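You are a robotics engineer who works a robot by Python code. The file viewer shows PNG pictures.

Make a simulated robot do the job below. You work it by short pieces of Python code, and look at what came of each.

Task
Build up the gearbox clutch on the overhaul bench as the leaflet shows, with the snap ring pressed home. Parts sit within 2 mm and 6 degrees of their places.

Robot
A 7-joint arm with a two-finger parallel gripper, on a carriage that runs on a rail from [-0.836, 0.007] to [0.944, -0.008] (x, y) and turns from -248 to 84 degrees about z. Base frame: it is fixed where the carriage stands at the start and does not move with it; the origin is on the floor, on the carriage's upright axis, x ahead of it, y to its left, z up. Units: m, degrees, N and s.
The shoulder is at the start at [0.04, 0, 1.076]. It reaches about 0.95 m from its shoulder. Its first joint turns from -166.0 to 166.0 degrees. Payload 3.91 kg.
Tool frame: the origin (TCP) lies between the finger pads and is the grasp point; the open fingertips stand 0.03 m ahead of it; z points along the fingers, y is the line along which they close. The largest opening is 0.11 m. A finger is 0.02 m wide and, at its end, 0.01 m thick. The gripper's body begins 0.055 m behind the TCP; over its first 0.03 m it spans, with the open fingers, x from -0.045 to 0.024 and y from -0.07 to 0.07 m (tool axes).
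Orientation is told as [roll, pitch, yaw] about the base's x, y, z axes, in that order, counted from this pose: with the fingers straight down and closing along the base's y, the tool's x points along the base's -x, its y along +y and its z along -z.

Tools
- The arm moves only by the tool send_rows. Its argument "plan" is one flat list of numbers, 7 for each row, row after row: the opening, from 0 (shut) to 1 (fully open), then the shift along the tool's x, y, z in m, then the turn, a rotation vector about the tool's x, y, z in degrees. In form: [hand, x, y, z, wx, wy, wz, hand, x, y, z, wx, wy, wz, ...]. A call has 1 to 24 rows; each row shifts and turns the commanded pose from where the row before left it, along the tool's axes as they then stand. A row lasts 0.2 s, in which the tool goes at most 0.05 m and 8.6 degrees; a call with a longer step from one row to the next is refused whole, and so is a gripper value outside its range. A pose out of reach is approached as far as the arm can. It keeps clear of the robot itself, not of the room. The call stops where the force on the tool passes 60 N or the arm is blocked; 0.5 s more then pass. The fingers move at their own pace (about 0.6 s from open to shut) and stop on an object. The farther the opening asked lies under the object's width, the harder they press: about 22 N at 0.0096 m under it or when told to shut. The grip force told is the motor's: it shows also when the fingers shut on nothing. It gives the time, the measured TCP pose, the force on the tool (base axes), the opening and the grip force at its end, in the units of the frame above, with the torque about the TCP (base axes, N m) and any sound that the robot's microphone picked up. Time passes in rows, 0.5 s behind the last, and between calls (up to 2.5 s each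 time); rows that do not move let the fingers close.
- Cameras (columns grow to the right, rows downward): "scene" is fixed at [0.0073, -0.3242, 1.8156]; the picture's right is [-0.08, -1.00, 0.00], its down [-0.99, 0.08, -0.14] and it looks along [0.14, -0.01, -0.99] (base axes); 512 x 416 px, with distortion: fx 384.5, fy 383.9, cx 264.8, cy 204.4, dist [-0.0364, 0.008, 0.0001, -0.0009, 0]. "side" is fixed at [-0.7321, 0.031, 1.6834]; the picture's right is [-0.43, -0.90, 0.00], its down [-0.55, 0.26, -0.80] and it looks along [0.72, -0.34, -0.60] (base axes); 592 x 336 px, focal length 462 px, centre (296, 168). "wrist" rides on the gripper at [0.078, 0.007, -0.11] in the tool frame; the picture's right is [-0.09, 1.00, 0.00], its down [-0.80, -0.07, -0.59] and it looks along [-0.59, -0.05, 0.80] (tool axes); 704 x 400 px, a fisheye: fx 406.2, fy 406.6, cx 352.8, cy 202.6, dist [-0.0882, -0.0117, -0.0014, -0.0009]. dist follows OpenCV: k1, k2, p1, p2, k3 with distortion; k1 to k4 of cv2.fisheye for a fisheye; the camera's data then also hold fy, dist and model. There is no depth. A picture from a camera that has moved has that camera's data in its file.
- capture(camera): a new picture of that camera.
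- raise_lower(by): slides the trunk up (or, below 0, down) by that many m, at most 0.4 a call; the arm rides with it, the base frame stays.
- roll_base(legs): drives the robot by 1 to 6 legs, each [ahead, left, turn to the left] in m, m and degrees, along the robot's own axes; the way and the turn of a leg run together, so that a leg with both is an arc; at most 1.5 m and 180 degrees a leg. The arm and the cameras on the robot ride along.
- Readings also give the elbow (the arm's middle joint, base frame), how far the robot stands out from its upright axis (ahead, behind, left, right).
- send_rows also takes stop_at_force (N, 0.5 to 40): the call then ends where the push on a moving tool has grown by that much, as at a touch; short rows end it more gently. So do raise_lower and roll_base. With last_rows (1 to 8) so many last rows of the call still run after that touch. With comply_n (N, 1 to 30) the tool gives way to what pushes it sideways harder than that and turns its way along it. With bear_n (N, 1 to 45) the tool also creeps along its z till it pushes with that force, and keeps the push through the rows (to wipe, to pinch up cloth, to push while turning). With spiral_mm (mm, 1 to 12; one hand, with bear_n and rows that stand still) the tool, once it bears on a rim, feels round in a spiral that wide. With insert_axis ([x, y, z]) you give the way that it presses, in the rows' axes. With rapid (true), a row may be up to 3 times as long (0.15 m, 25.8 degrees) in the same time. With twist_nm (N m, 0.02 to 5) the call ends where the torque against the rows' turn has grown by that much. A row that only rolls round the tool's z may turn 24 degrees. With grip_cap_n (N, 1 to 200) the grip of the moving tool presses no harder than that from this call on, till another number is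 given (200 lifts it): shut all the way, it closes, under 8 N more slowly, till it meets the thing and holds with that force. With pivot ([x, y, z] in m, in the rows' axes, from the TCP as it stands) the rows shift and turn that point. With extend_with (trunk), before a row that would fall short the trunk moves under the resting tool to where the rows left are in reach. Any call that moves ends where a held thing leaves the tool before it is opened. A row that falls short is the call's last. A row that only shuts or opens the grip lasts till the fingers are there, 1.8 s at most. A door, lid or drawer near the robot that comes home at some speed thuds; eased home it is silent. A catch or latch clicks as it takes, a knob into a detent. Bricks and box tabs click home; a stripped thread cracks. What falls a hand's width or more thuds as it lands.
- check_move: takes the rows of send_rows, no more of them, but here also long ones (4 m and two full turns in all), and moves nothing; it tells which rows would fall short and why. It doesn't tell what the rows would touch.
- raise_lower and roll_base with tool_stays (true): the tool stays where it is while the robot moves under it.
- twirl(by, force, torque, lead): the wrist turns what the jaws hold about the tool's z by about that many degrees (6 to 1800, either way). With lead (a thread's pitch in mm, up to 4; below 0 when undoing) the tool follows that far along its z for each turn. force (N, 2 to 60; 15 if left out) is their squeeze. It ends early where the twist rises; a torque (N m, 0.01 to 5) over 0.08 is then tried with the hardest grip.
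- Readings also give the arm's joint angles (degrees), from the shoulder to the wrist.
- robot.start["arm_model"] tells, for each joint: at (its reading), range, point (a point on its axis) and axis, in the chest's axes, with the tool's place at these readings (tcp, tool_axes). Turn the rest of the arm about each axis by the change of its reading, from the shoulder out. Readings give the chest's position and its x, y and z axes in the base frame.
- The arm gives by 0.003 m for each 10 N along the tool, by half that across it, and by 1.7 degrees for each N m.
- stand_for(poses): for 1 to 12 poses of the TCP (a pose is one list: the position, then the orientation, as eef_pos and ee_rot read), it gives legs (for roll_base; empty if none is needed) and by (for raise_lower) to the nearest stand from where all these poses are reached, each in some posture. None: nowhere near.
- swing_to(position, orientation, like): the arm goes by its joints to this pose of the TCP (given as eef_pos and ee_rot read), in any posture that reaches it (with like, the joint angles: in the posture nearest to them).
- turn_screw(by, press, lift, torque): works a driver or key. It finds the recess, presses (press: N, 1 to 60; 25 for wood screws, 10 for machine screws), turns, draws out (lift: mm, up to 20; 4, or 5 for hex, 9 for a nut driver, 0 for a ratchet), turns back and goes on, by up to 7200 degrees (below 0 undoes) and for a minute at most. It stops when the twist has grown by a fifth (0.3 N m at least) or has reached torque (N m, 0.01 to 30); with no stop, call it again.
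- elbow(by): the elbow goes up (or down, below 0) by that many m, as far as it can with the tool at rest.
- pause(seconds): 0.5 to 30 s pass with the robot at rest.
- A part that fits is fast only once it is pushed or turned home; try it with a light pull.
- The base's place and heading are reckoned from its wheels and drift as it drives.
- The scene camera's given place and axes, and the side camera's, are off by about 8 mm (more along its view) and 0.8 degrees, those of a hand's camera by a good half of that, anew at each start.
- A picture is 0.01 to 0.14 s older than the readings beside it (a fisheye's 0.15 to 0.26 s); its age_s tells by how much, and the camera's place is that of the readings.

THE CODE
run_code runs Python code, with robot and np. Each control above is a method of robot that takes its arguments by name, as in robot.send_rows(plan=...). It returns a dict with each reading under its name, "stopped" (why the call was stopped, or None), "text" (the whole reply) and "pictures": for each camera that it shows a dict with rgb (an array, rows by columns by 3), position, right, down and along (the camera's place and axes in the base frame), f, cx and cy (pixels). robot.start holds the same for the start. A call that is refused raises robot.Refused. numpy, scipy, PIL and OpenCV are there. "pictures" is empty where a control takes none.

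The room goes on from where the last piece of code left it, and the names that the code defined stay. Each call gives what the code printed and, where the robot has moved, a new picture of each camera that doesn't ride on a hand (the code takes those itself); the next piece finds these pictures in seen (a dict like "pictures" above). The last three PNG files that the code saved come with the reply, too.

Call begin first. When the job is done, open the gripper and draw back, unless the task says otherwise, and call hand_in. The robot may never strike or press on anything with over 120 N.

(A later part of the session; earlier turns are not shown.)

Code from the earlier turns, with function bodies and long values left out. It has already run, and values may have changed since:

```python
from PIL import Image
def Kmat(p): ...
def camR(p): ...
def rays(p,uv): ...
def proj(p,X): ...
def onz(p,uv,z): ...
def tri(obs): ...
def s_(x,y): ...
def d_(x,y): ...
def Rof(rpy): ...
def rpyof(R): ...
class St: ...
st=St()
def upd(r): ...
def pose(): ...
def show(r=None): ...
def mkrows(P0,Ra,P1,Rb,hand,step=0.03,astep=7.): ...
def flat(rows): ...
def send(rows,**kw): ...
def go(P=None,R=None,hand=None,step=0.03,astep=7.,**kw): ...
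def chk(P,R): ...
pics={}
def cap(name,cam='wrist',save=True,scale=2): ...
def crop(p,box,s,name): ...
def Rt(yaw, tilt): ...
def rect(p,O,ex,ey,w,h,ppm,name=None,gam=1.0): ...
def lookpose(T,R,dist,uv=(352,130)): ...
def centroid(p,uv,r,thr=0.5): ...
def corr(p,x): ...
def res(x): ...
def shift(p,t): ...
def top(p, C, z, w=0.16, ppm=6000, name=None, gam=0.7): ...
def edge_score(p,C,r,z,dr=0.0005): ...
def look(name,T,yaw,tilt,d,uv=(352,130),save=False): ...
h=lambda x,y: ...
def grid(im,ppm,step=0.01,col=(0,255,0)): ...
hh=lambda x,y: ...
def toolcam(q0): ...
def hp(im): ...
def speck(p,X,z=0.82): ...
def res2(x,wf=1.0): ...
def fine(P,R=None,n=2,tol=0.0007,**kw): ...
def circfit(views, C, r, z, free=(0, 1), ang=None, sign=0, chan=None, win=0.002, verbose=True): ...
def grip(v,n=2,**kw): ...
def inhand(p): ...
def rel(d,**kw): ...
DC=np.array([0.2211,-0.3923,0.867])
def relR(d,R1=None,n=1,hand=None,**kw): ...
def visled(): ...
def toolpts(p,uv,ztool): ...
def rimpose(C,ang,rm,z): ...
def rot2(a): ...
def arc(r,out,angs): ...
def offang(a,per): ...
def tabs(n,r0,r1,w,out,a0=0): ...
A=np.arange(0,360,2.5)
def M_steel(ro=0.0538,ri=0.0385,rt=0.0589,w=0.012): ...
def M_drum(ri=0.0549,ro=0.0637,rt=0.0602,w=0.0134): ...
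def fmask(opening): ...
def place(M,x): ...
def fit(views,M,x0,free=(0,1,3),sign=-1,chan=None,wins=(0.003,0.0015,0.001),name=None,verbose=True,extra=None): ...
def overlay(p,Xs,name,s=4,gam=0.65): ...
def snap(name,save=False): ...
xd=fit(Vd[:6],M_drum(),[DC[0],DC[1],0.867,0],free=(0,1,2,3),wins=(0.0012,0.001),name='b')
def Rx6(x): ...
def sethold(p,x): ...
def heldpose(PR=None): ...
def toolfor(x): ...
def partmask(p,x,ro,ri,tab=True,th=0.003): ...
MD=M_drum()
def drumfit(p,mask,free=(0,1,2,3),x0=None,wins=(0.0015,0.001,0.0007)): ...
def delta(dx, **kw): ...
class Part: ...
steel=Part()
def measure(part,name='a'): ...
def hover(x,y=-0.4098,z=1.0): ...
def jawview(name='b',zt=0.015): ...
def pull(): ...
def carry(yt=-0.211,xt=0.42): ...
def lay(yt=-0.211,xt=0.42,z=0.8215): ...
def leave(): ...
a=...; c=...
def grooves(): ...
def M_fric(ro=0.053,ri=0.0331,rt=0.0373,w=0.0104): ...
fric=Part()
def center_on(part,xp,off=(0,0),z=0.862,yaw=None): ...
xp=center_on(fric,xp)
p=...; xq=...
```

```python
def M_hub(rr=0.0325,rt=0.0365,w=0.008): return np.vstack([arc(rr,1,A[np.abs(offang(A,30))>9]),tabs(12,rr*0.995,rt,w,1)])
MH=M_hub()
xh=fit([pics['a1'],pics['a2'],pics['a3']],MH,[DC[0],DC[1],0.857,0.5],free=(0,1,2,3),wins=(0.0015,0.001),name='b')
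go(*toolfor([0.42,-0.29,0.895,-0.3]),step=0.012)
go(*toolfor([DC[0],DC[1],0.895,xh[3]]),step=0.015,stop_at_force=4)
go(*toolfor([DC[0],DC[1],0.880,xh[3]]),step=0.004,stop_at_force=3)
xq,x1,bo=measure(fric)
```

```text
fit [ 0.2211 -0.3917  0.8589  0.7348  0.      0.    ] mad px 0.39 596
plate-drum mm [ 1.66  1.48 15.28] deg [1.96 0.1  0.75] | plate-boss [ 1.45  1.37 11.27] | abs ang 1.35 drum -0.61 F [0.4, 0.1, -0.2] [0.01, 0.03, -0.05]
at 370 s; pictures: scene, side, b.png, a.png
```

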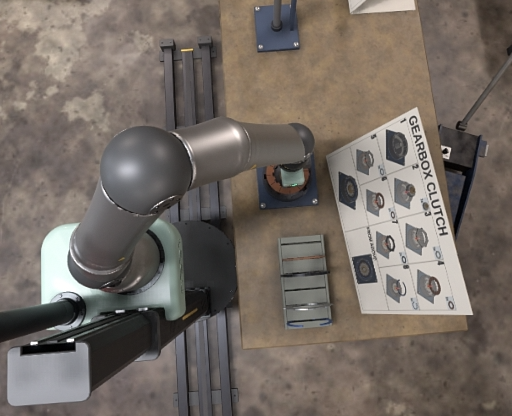

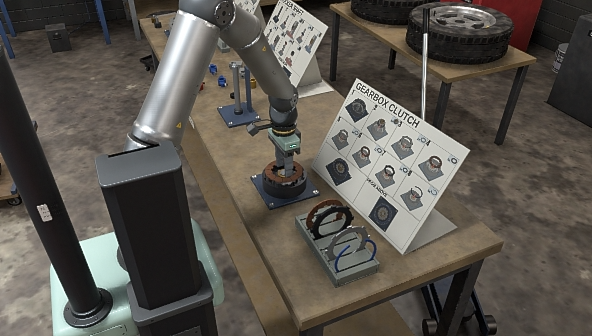

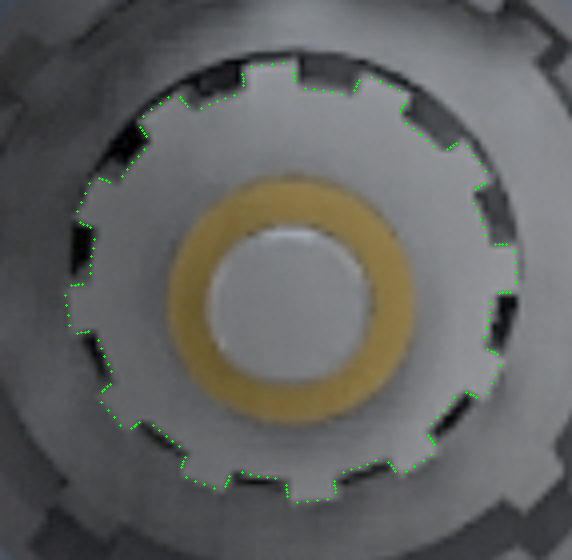

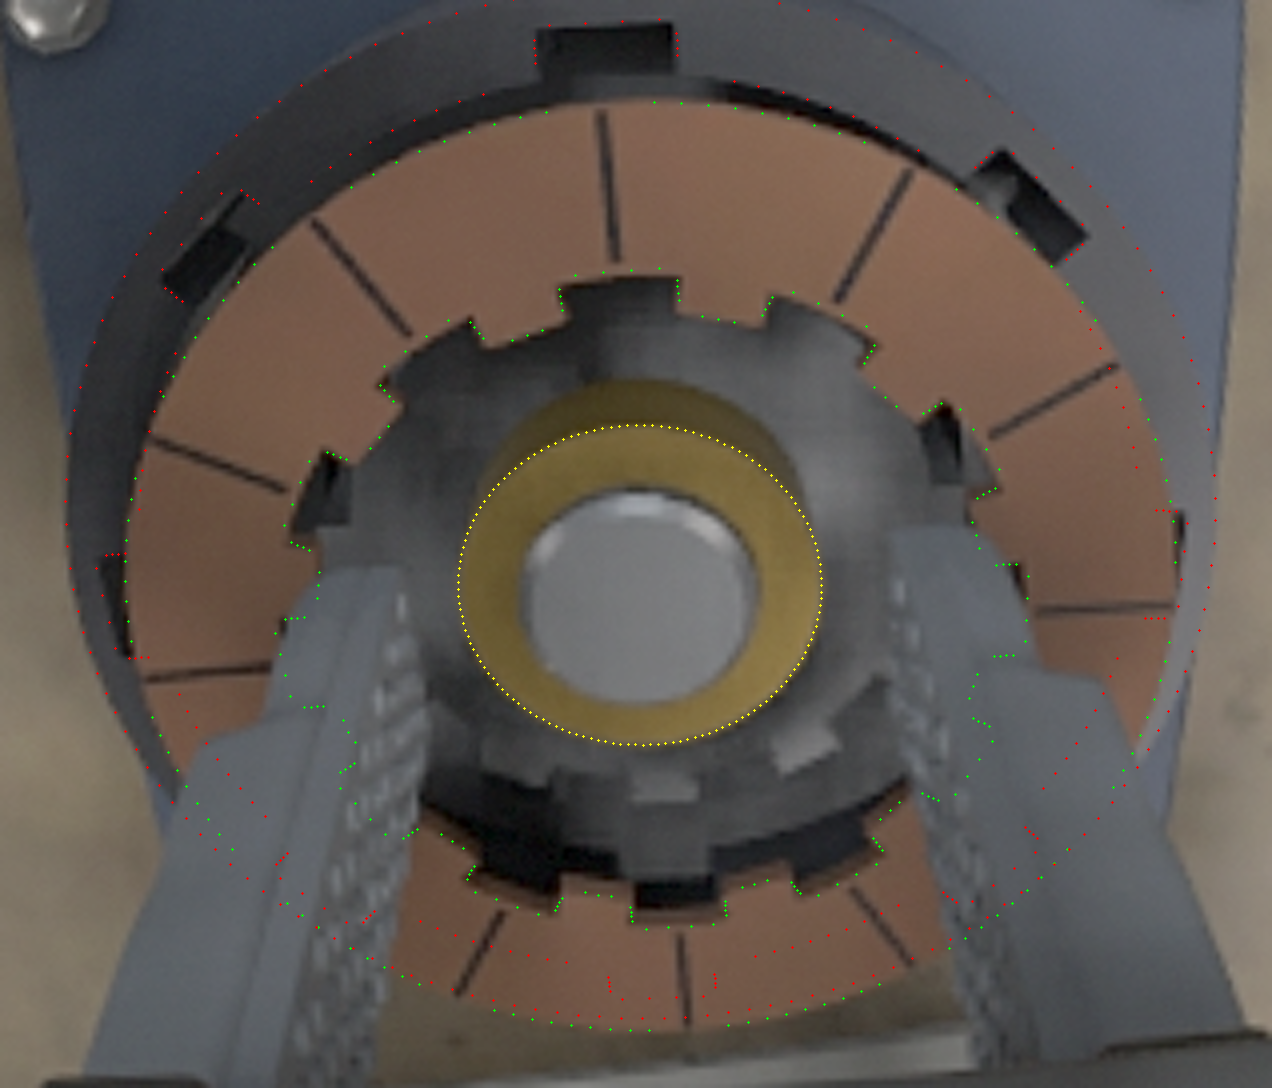

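```python
delta([-0.0015,-0.0014,-0.009,-0.6,0,-0.5],stop_at_force=2.5)
xq,x1,bo=measure(fric)
e=xq-bo
r=delta([-e[0],-e[1],0,0,0,0]) if np.hypot(*e[:2])>0.0005 else None
r=delta([0,0,-0.009,0,0,0],step=0.001,stop_at_force=2.5);show()
xq,x1,bo=measure(fric)
```

```text
plate-drum mm [-0.38 -0.48  4.87] deg [ 1.49  0.15 -0.29] | plate-boss [-0.58 -0.48  0.96] | abs ang 0.70 drum -0.79 F [-0.1, 0.3, -0.7] [0.0, 0.01, -0.03]
{'stopped': None, 'eef_pos': [0.2212, -0.3929, 0.8896], 'ee_rot': [0.1, 0.5, -89.4], 'force': [-0.5, 0.7, -0.6], 'moment': [0.0, -0.02, -0.02], 'opening': 0.0466, 'gripper_force': 0.0, 'joint angles': [68.9, 29.9, 4.2, 120.2, -3.6, 30.4, 27.3]} {}
plate-drum mm [ 0.74  0.79 -3.9 ] deg [ 1.42  0.19 -0.49] | plate-boss [ 0.61  0.97 -7.65] | abs ang 0.80 drum -0.62 F [0.4, 0.6, -0.7] [0.0, -0.04, 0.01]
at 381 s; pictures: scene, side, a.png
```

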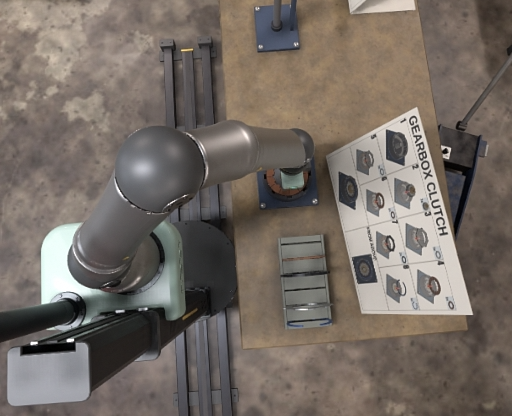

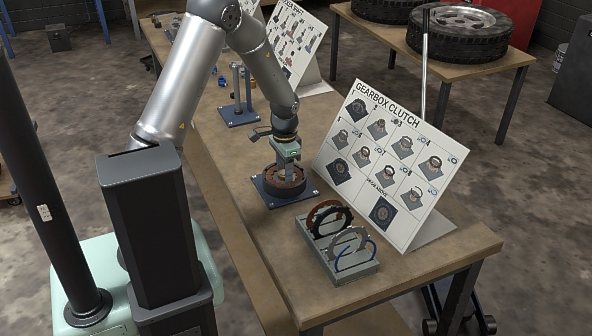

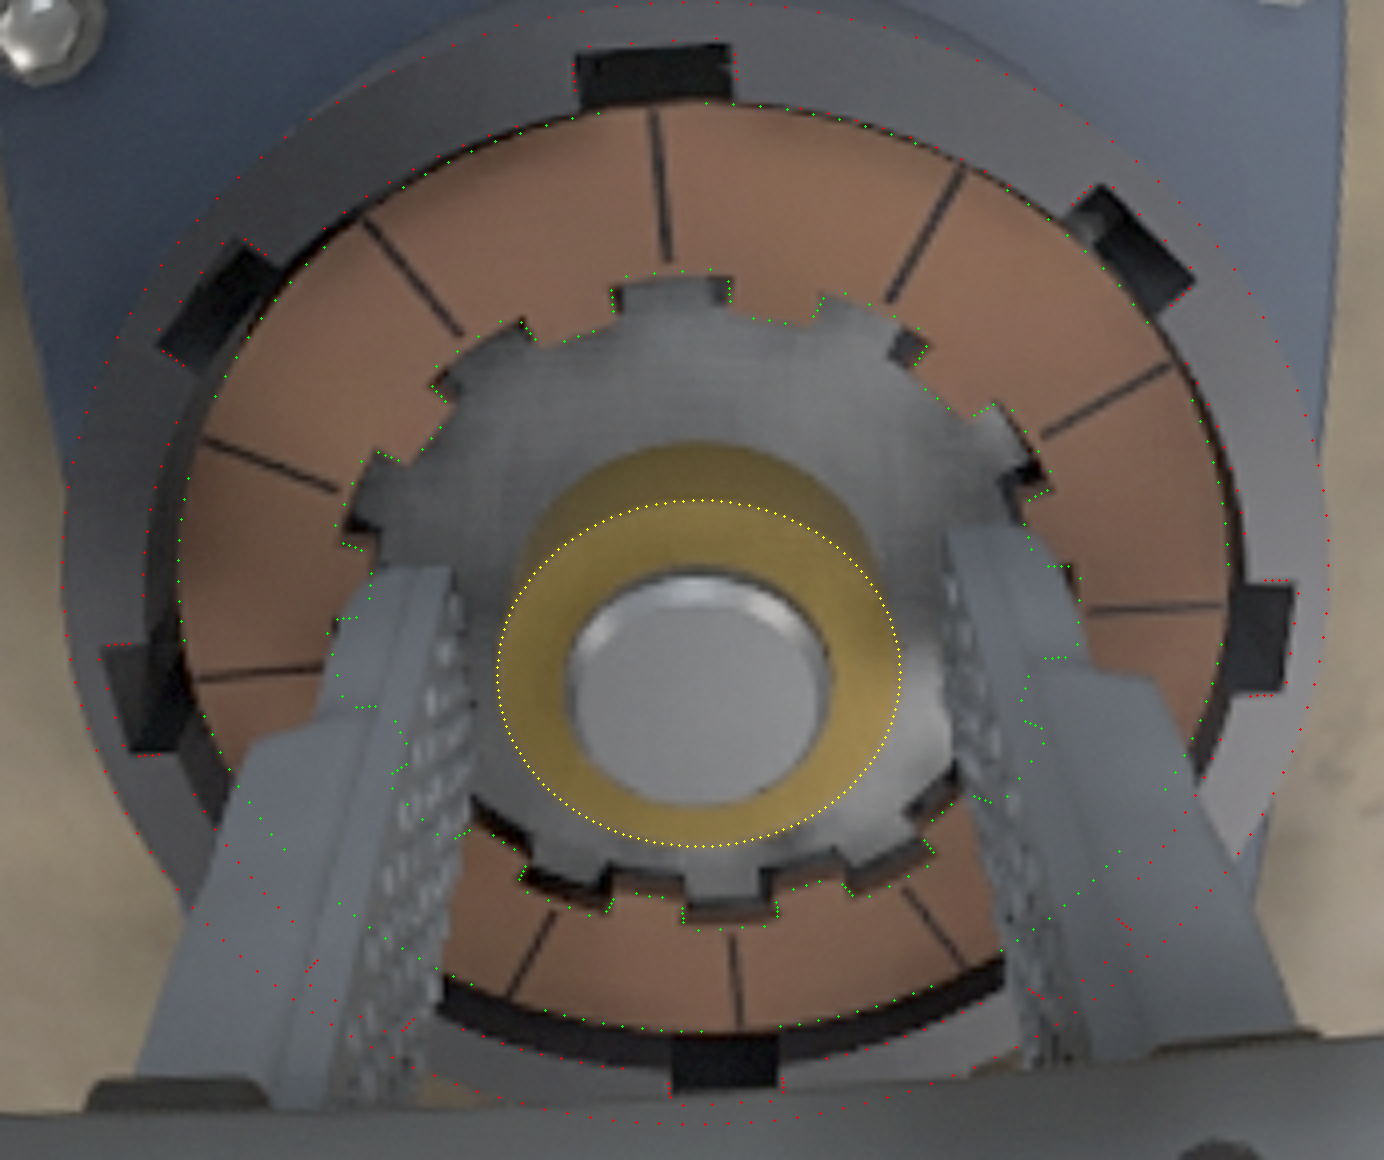

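```python
r=delta([-0.0004,-0.0005,-0.001,0,0,0],step=0.001,stop_at_force=2.5)
xq,x1,bo=measure(fric)
r=delta([0,0,-0.005,0,0,0],step=0.0007,stop_at_force=2.5);show()
xq,x1,bo=measure(fric)
```

```text
plate-drum mm [-0.06 -0.34 -5.31] deg [ 1.42  0.17 -0.54] | plate-boss [-0.21 -0.27 -8.95] | abs ang 0.77 drum -0.66 F [0.1, 0.3, -0.8] [-0.04, 0.04, -0.01]
{'stopped': "stopped in row 6: the force on the tool changed by as much as was asked; the commanded pose now lies on the row's line, as far along as the tool got", 'eef_pos': [0.2212, -0.3932, 0.8878], 'ee_rot': [0.0, 0.5, -89.4], 'force': [0.2, -0.4, -0.7], 'moment': [0.02, 0.02, 0.02], 'opening': 0.0466, 'gripper_force': 0.0, 'joint angles': [68.9, 30.2, 4.1, 120.1, -3.6, 30.2, 27.1]} {}
plate-drum mm [-0.14  0.02 -6.1 ] deg [ 1.3   0.33 -0.29] | plate-boss [-0.28  0.05 -9.79] | abs ang 0.64 drum -0.65 F [-0.2, -0.1, 0.8] [-0.02, 0.03, -0.02]
at 391 s; pictures: scene, side, a.png
```

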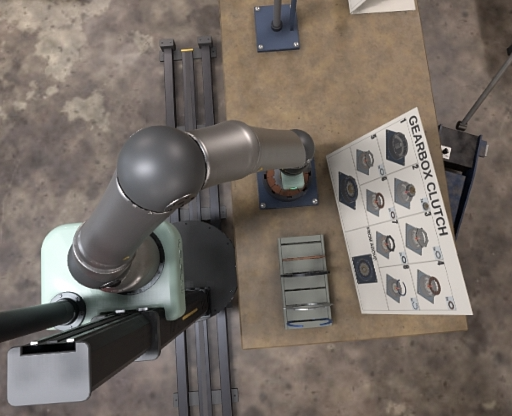

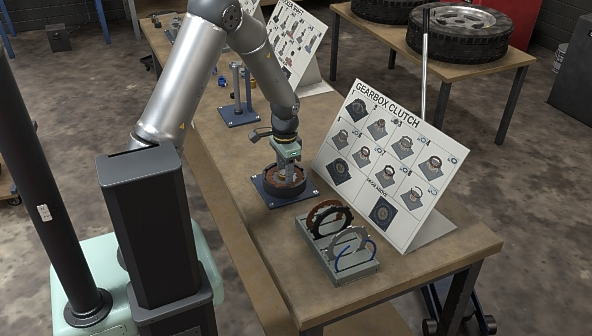

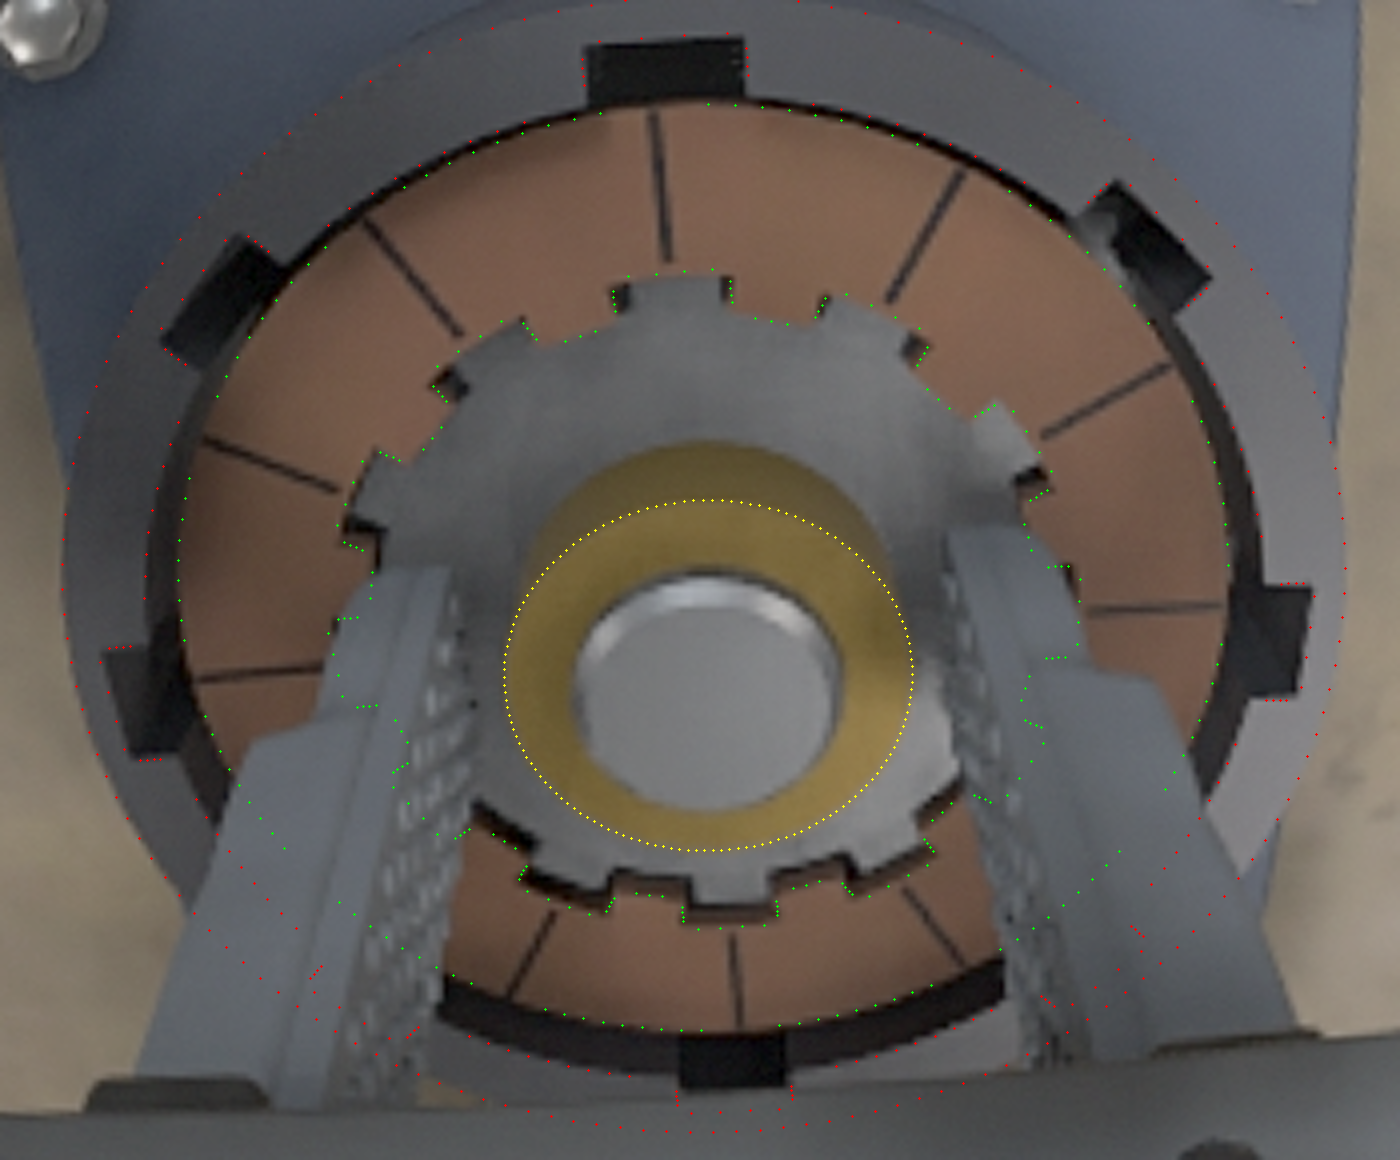

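```python
grip(0.45,2);grip(0.37,3);show()
p=snap('r');crop(p,(190,0,530,280),4,'b')
relR([0,0,0.03],n=6,stop_at_force=4);show()
def inspect(M,z,kw,ang=0.7,free=(0,1,2,3,4,5)):
    go(pose()[0]+[0,0,0.03]);go(hand=0.9)
    vs=[look('a1',DC,-90,-15,0.24),look('a2',DC,-120,8,0.24),look('a3',DC,-10,5,0.24)]
    out=[]
    for q in vs:
        d=fit([q],MD,xd,free=(0,1,2,3),wins=(0.002,0.001),verbose=False);out.append(shift(q,xd[:3]-d[:3]))
    x=fit(out,M,[xd[0],xd[1],z,ang],free=free,wins=(0.003,0.0015,0.001),**kw)
    print('rel drum mm',np.round((x-xd)[:3]*1000,2),np.round((x-xd)[3:],2))
    Image.fromarray(np.hstack([grid(top(q,xd,x[2],0.14,5000,gam=0.6),5000) for q in (out[0],out[2])])).save('a.png')
    return x,out
xs,vs=inspect(fric.M,0.848,fric.kw)
```

```text
{'stopped': None, 'eef_pos': [0.221, -0.3934, 0.8877], 'ee_rot': [0.0, 0.5, -89.4], 'force': [-0.2, 0.2, -0.1], 'moment': [0.02, 0.02, 0.0], 'opening': 0.0414, 'gripper_force': 0.1, 'joint angles': [68.9, 30.2, 4.0, 120.1, -3.6, 30.2, 27.1]} {}
{'stopped': None, 'eef_pos': [0.22, -0.393, 0.9185], 'ee_rot': [0.0, 0.5, -89.4], 'force': [0.1, -0.8, 0.1], 'moment': [0.0, 0.01, 0.02], 'opening': 0.0414, 'gripper_force': 0.0, 'joint angles': [69.1, 26.4, 4.2, 119.8, -2.9, 34.3, 26.5]} {}
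a1 [ 0.2243 -0.3925  0.9771]
a2 [ 0.2453 -0.3568  0.9684]
a3 [ 0.1848 -0.3826  0.9705]
fit [ 0.2215 -0.3918  0.8467  0.7845 -0.6391 -0.2771] mad px 0.53 608
rel drum mm [  0.36   0.61 -19.71] [ 1.47 -0.64 -0.28]
at 406 s; pictures: scene, side, b.png, a.png
```

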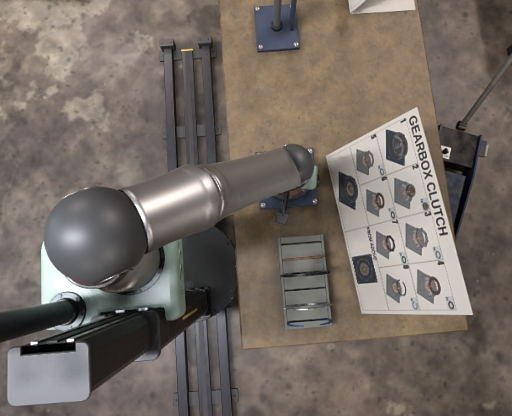

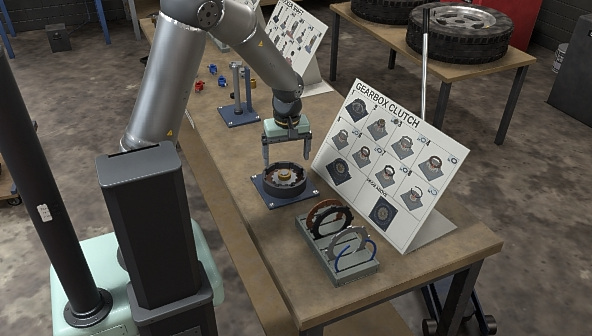

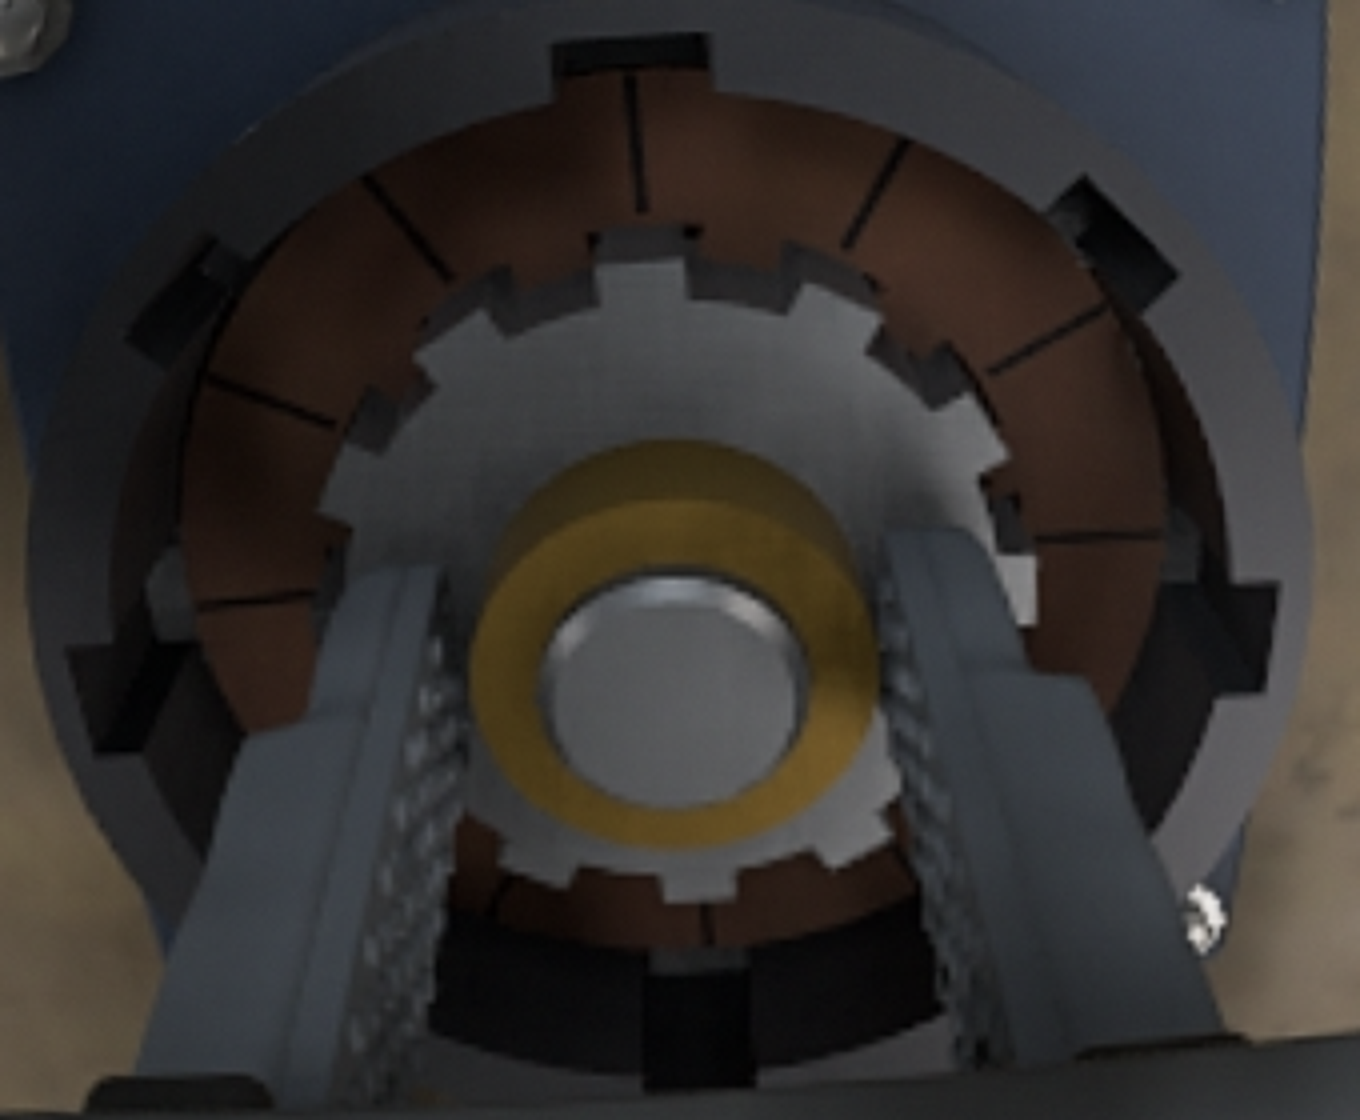

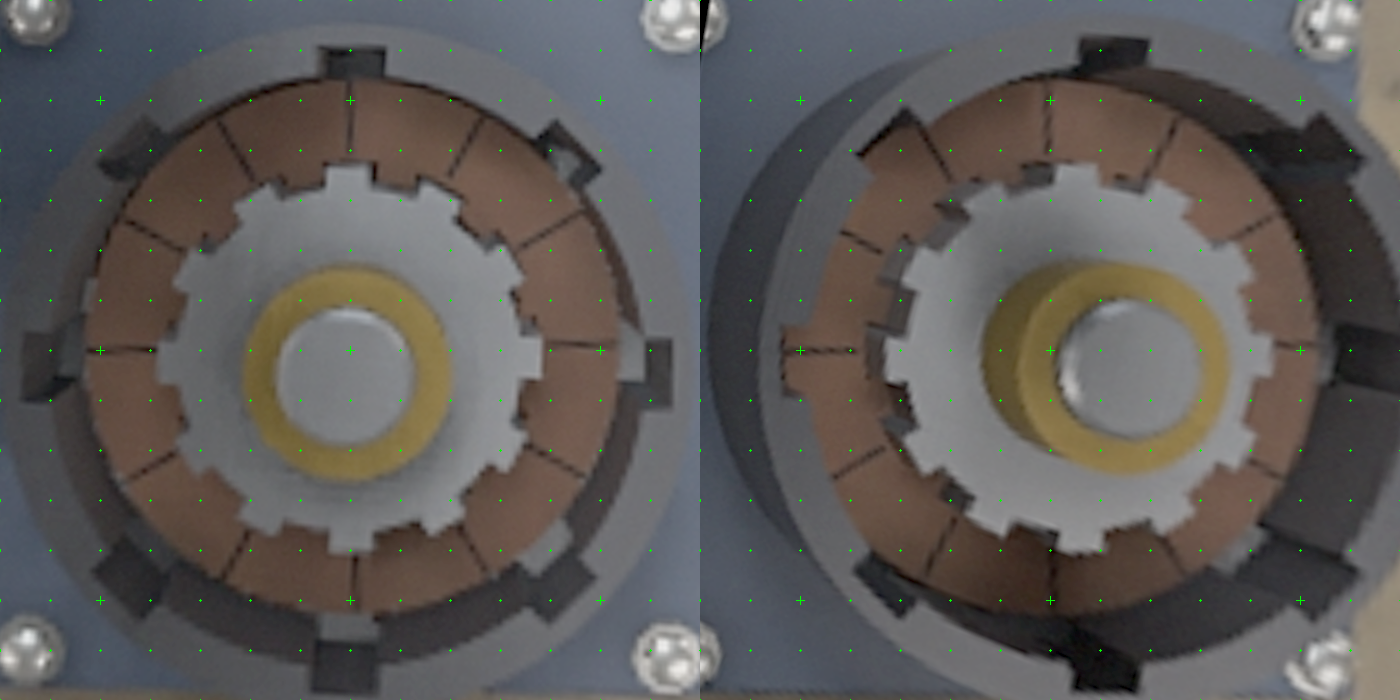

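```python
hover(-0.1057,y=-0.4092,z=0.995)
```

```text
{'stopped': None, 'eef_pos': [-0.1053, -0.4084, 0.9941], 'ee_rot': [-0.2, -0.2, -90.4], 'force': [0.1, -0.8, -0.4], 'moment': [0.0, 0.01, -0.01], 'opening': 0.0173, 'gripper_force': 0.1, 'joint angles': [109.5, 18.0, 0.0, 117.3, 0.0, 44.6, -19.1]} {}
[-0.1056 -0.4093  0.9938]
at 411 s; pictures: scene, side, a.png
```

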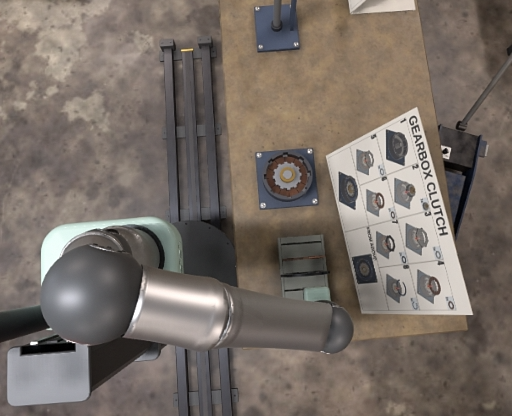

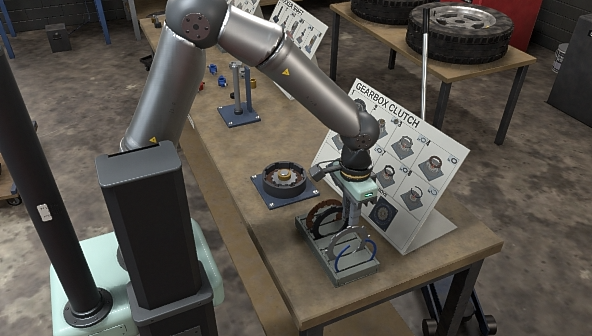

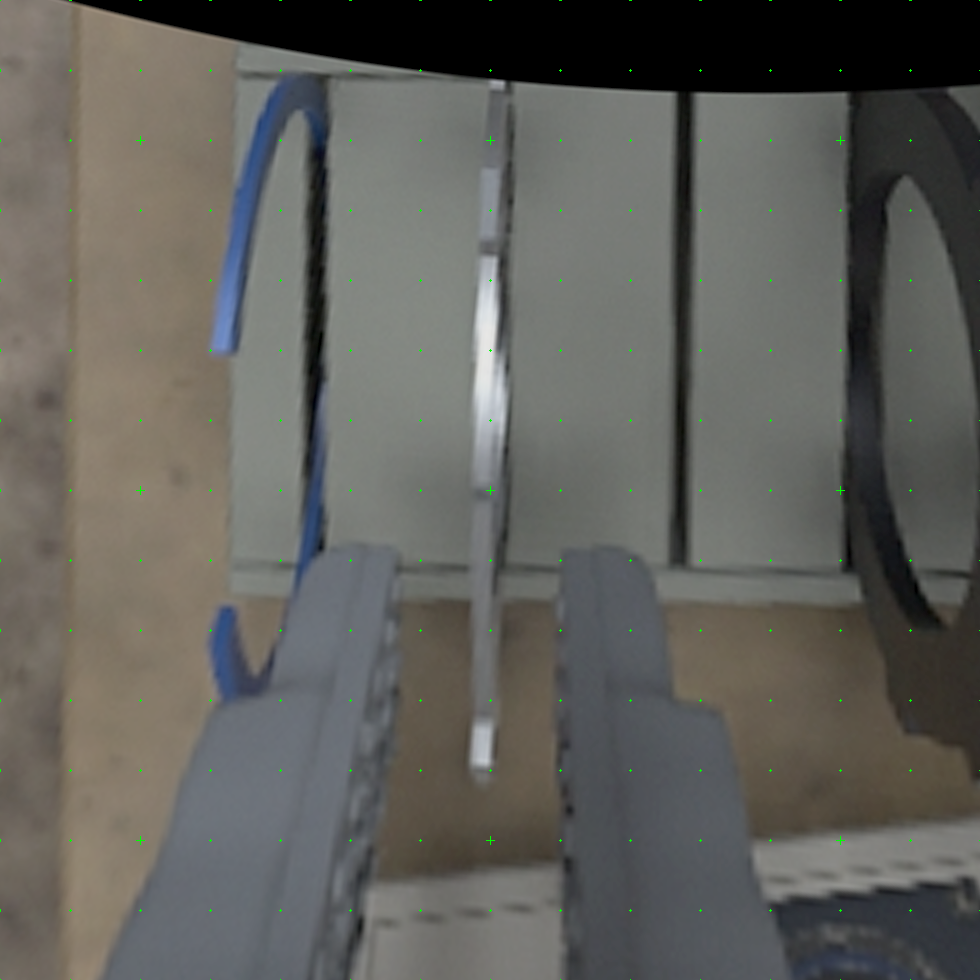

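```python
r=relR([-0.0007,0,-0.040],n=8,stop_at_force=3)
jawview()
```

```text
{'stopped': None, 'eef_pos': [-0.1086, -0.4062, 0.9542], 'ee_rot': [-0.2, -0.2, -90.4], 'force': [0.3, -0.1, -0.8], 'moment': [0.02, 0.03, 0.01], 'opening': 0.0173, 'gripper_force': 0.1, 'joint angles': [109.6, 22.0, -0.6, 119.3, 0.3, 38.6, -19.9]} {}
at 414 s; pictures: scene, side, b.png
```

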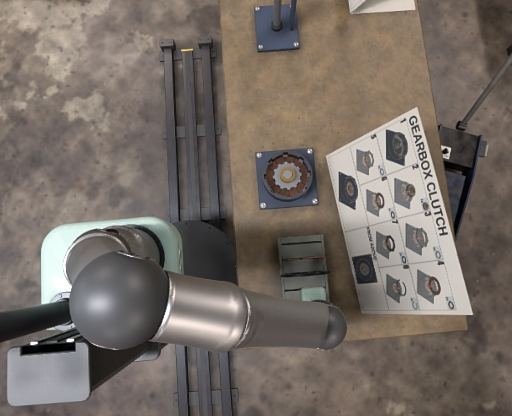

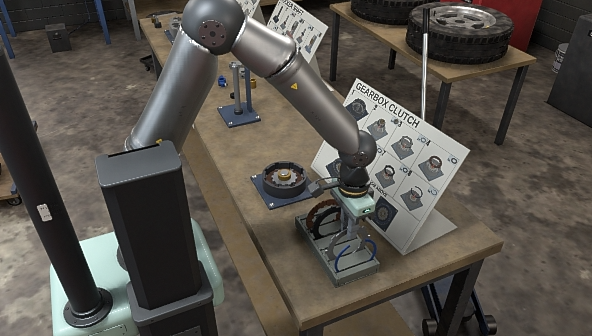

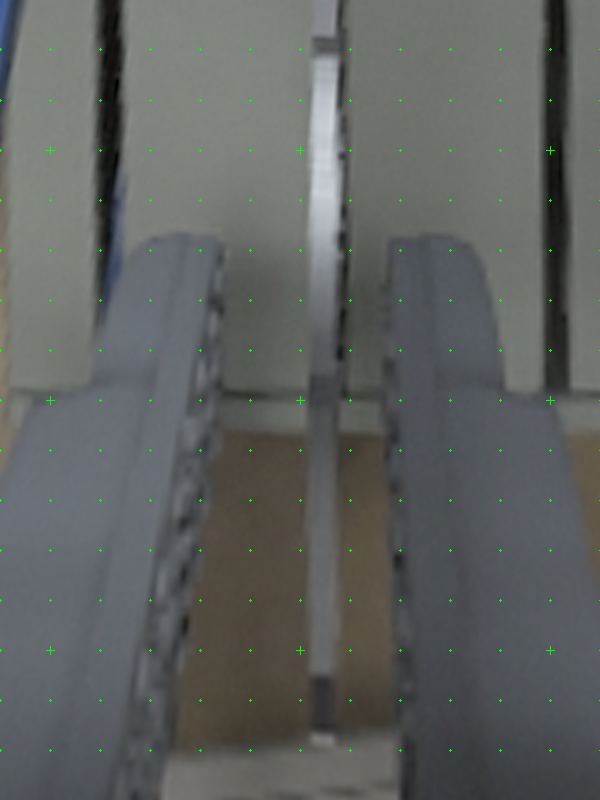

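```python
relR([0.002,-0.002,0])
if pull() and carry() and lay():
    leave()
    PC=np.array([0.42,-0.281,0.823])
    go(hand=0.42)
    a=look('p1',PC,-90,-10,0.24,uv=(352,105));show()
    c=fit([a],arc(0.0385,-1,A),PC,free=(0,1),wins=(0.006,0.003,0.001),chan=[-1,0,1])
    xp=fit([a],steel.M,[c[0],c[1],0.823,-0.5],name='a')
```

```text
{'stopped': None, 'eef_pos': [-0.1057, -0.4095, 0.954], 'ee_rot': [-0.1, -0.2, -90.4], 'force': [0.2, 0.6, -0.1], 'moment': [-0.01, -0.03, -0.02], 'opening': 0.0023, 'gripper_force': 22.4, 'joint angles': [109.3, 22.2, -0.5, 118.9, 0.3, 38.8, -19.6]} {}
{'stopped': None, 'eef_pos': [-0.1057, -0.4097, 0.993], 'ee_rot': [-0.2, -0.2, -90.5], 'force': [0.1, 0.1, -0.8], 'moment': [-0.02, -0.01, 0.03], 'opening': 0.0023, 'gripper_force': 21.6, 'joint angles': [108.6, 18.1, -1.0, 117.1, 0.4, 44.7, -19.4]} {}
{'stopped': None, 'eef_pos': [-0.1036, -0.4088, 1.1186], 'ee_rot': [-0.2, -0.2, -90.4], 'force': [-0.2, 0.1, -0.8], 'moment': [0.03, -0.01, 0.02], 'opening': 0.0023, 'gripper_force': 22.2, 'joint angles': [107.0, 8.5, -2.8, 107.7, 0.4, 63.7, -19.4]} {}
{'stopped': None, 'eef_pos': [0.4204, -0.2096, 0.8483], 'ee_rot': [-88.9, 0.0, -0.1], 'force': [-0.2, 0.2, -1.0], 'moment': [0.06, 0.04, -0.02], 'opening': 0.0023, 'gripper_force': 22.4, 'joint angles': [10.1, 64.1, 9.5, 118.7, -95.5, 97.6, 91.7]} {}
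{'stopped': None, 'eef_pos': [0.4188, -0.2118, 0.8322], 'ee_rot': [-89.1, -0.1, -0.1], 'force': [0.3, -0.9, -0.3], 'moment': [0.05, -0.02, 0.0], 'opening': 0.0023, 'gripper_force': 22.4, 'joint angles': [9.7, 66.9, 8.8, 117.1, -95.6, 97.7, 92.9]} {}
STOP stopped in row 11: the force on the tool changed by as much as was asked; the commanded pose now lies on the row's line, as far along as the tool got
{'stopped': "stopped in row 11: the force on the tool changed by as much as was asked; the commanded pose now lies on the row's line, as far along as the tool got", 'eef_pos': [0.4221, -0.2108, 0.8211], 'ee_rot': [-89.9, 0.1, -0.6], 'force': [0.2, 0.4, 1.2], 'moment': [-0.06, -0.07, 0.0], 'opening': 0.0023, 'gripper_force': 21.6, 'joint angles': [9.2, 68.8, 8.4, 115.1, -95.1, 98.0, 93.0]} {}
{'stopped': None, 'eef_pos': [0.4194, -0.2894, 0.9826], 'ee_rot': [0.4, -0.1, 0.0], 'force': [0.0, 0.3, 0.0], 'moment': [0.0, 0.02, 0.01], 'opening': 0.0193, 'gripper_force': 0.1, 'joint angles': [65.2, 28.1, 34.6, 109.5, -20.5, 48.7, -20.0]} {}
p1 [ 0.4221 -0.286   0.9364]
{'stopped': None, 'eef_pos': [0.423, -0.285, 0.9331], 'ee_rot': [-0.3, 9.4, -90.3], 'force': [0.3, -0.3, -0.1], 'moment': [0.03, -0.04, 0.01], 'opening': 0.0462, 'gripper_force': 0.1, 'joint angles': [51.0, 32.7, 14.3, 106.7, -0.7, 47.6, 52.3]} {}
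fit [ 0.4203 -0.2795  0.823   0.      0.      0.    ] mad px 0.52 129
fit [ 0.4203 -0.2798  0.823  -0.85    0.      0.    ] mad px 0.23 194
at 453 s; pictures: scene, side, a.png
```

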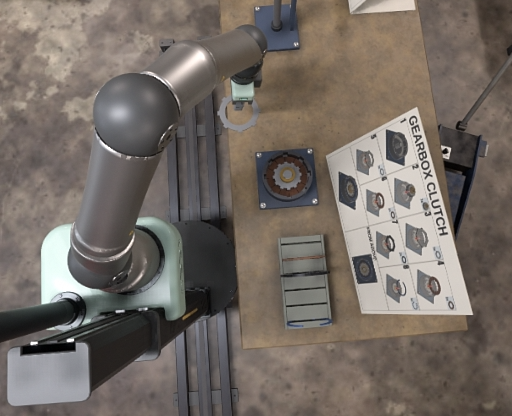

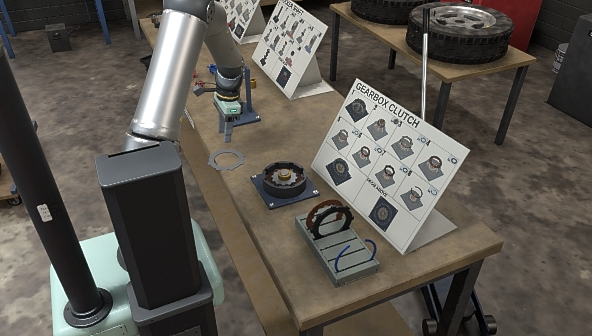

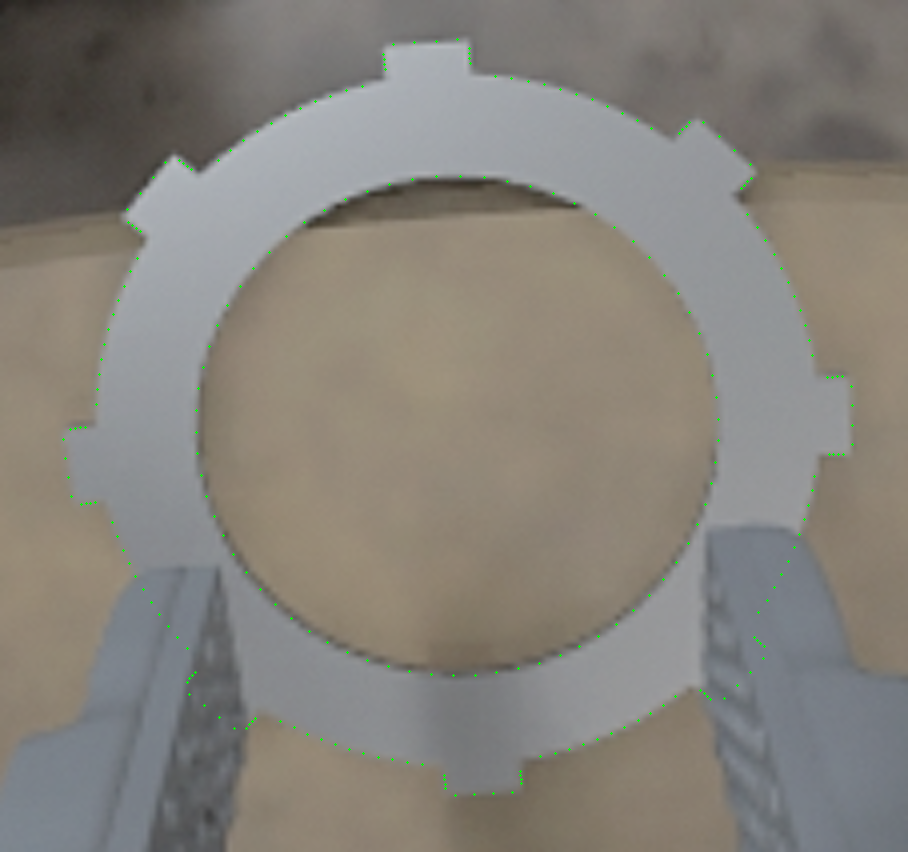

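```python
def takeinside(part,xp,vs,wait=5):
    xp=center_on(part,xp)
    r=relR([0,0,-0.016],n=16,stop_at_force=3);show()
    if st.r['eef_pos'][2]>0.852: print('too high');return None
    for v in vs:
        grip(v,3);print(round(v*0.11,4),st.r['opening'],st.r['force'])
    relR([0,0,0.007],n=4)
    xq=xp+[0,0,0.006,0,0,0]
    for i in range(2):
        p=snap('p5');xq=fit([p],part.M,xq,free=range(6),name='a',wins=(0.003,0.0015,0.001),verbose=False,**part.kw);sethold(p,xq)
        print(st.r['time_s'],st.hp,xq,st.r['opening'],st.r['force'])
        if i==0: upd(robot.pause(seconds=wait))
    return xq
xq=takeinside(steel,xp,(0.47,0.52,0.58,0.7))
```

```text
fit [ 0.4203 -0.2799  0.823  -0.9253  0.      0.    ] mad px 0.2 164
err [ 0.0022 -0.001 ] [  0.1366   0.1033 -91.0312] [ 0.418 -0.279  0.862]
fit [ 0.4202 -0.2808  0.823  -0.9448  0.      0.    ] mad px 0.33 164
err [-0.0003 -0.0007] [  0.144    0.1196 -91.0826] [ 0.4204 -0.2801  0.8625]
fit [ 0.4203 -0.2805  0.823  -0.8681  0.      0.    ] mad px 0.3 167
err [-0.0003  0.0006] [  0.1089   0.1523 -91.067 ] [ 0.4205 -0.2812  0.8618]
{'stopped': "stopped in row 14: the force on the tool changed by as much as was asked; the commanded pose now lies on the row's line, as far along as the tool got", 'eef_pos': [0.4198, -0.2824, 0.8502], 'ee_rot': [0.1, 0.1, -91.0], 'force': [-0.3, 0.5, 0.0], 'moment': [-0.04, 0.01, -0.02], 'opening': 0.0462, 'gripper_force': 0.2, 'joint angles': [42.6, 38.7, 7.4, 112.6, -9.3, 29.3, 62.3]} {}
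0.0517 0.0519 [-0.1, 0.3, 0.4]
0.0572 0.0567 [0.6, -0.1, 1.2]
0.0638 0.0578 [-0.4, 0.0, 0.8]
0.077 0.0593 [0.4, 0.2, 0.1]
476.7 [0.0015 0.     0.0276] [ 0.4206 -0.2793  0.8296 -0.7558  0.1227  0.1802] 0.059 [-0.3, -0.6, -0.9]
484.4 [0.0015 0.     0.0276] [ 0.4206 -0.2794  0.8296 -0.7941  0.0731  0.1442] 0.0596 [0.3, -0.4, -1.3]
at 485 s; pictures: scene, side, a.png
```

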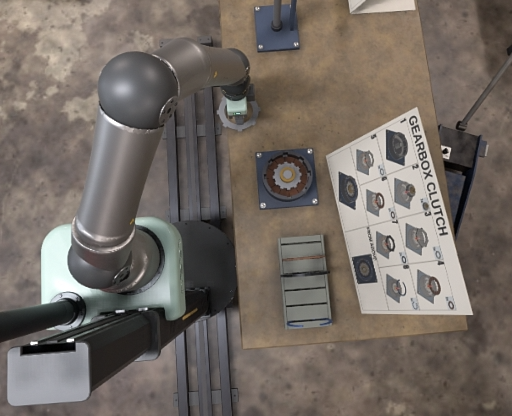

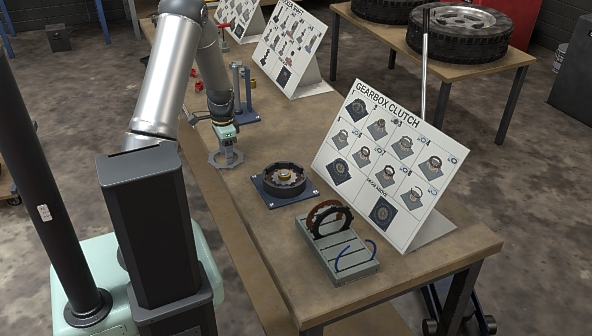

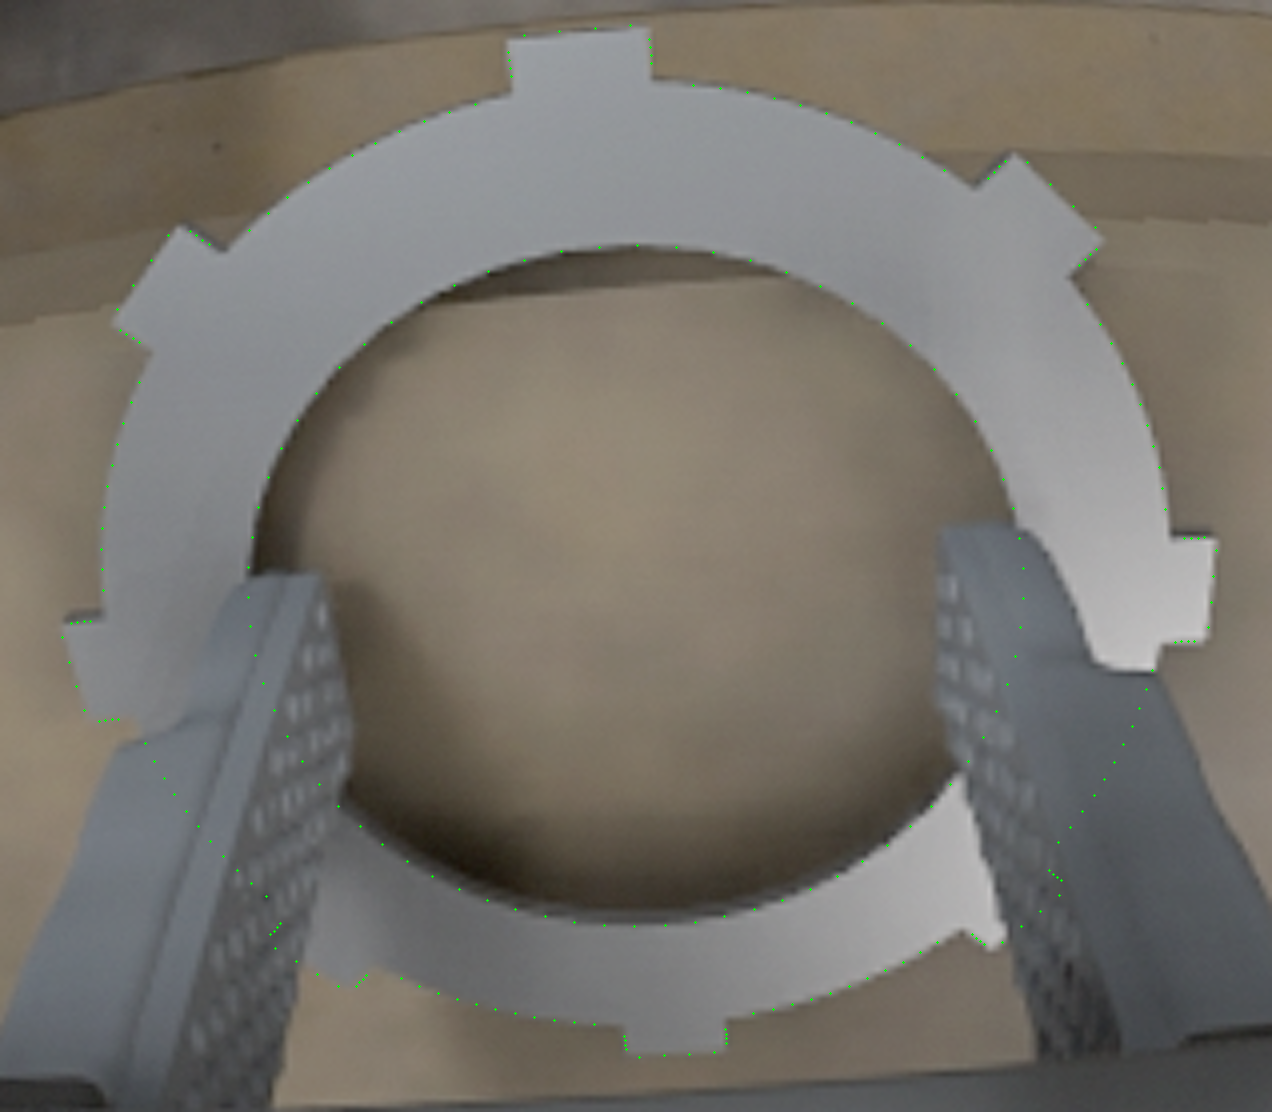

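```python
def bring(part,ang):
    x=heldpose()
    go(*toolfor([x[0],x[1]-0.01,0.897,ang]),step=0.012)
    go(*toolfor([DC[0],DC[1],0.897,ang]),step=0.015,stop_at_force=4)
    go(*toolfor([DC[0],DC[1],0.878+part.th,ang]),step=0.004,stop_at_force=3)
def servo(part,dz,dang=0,n=5,tol=0.0003,toboss=False):
    for i in range(n):
        xq,x1,bo=measure(part);e=xq-x1;e[3]=xq[3]-(-0.65)-dang
        e[:2]=(xq-bo)[:2] if toboss else (e[:2]*2+(xq-bo)[:2])/3
        e[2]-=dz
        if (np.hypot(*e[:2])<tol and abs(e[3])<0.3 and abs(e[2])<0.0012) or i==n-1: break
        g=0.9 if i==0 else 0.6
        r=delta([-g*e[0],-g*e[1],-e[2] if abs(e[2])>0.0007 else 0,-g*e[3] if abs(e[3])>0.15 else 0,-0.7*e[4] if i==0 else 0,-0.7*e[5] if i==0 else 0],stop_at_force=2.5)
        if r['stopped']: print(r['stopped'])
    return e
bring(steel,-0.65)
e=servo(steel,0.005)
```

```text
plate-drum mm [ 0.7   0.53 12.2 ] deg [0.17 0.   0.27] | plate-boss [0.71 0.72 9.19] | abs ang -0.37 drum -0.54 F [0.3, 0.8, -0.8] [-0.02, 0.03, -0.02]
plate-drum mm [0.88 0.51 4.64] deg [ 0.22 -0.05 -0.29] | plate-boss [0.88 0.83 1.28] | abs ang -0.41 drum -0.63 F [-0.3, -0.4, -1.5] [-0.01, 0.03, -0.01]
plate-drum mm [-0.02  0.55  5.26] deg [-0.26 -0.03 -0.46] | plate-boss [-0.13  0.59  1.55] | abs ang -0.92 drum -0.65 F [0.1, -0.6, -0.6] [0.0, -0.04, 0.0]
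plate-drum mm [-0.01  0.56  5.26] deg [-0.3   0.02 -0.45] | plate-boss [-0.13  0.61  1.61] | abs ang -0.92 drum -0.61 F [-0.3, 0.3, -1.0] [0.0, 0.01, -0.02]
plate-drum mm [-0.97  0.63  5.09] deg [ 0.19  0.05 -0.41] | plate-boss [-1.12  0.66  1.27] | abs ang -0.45 drum -0.65 F [-1.0, 0.1, -0.8] [0.01, -0.02, 0.0]
at 517 s; pictures: scene, side, a.png
```

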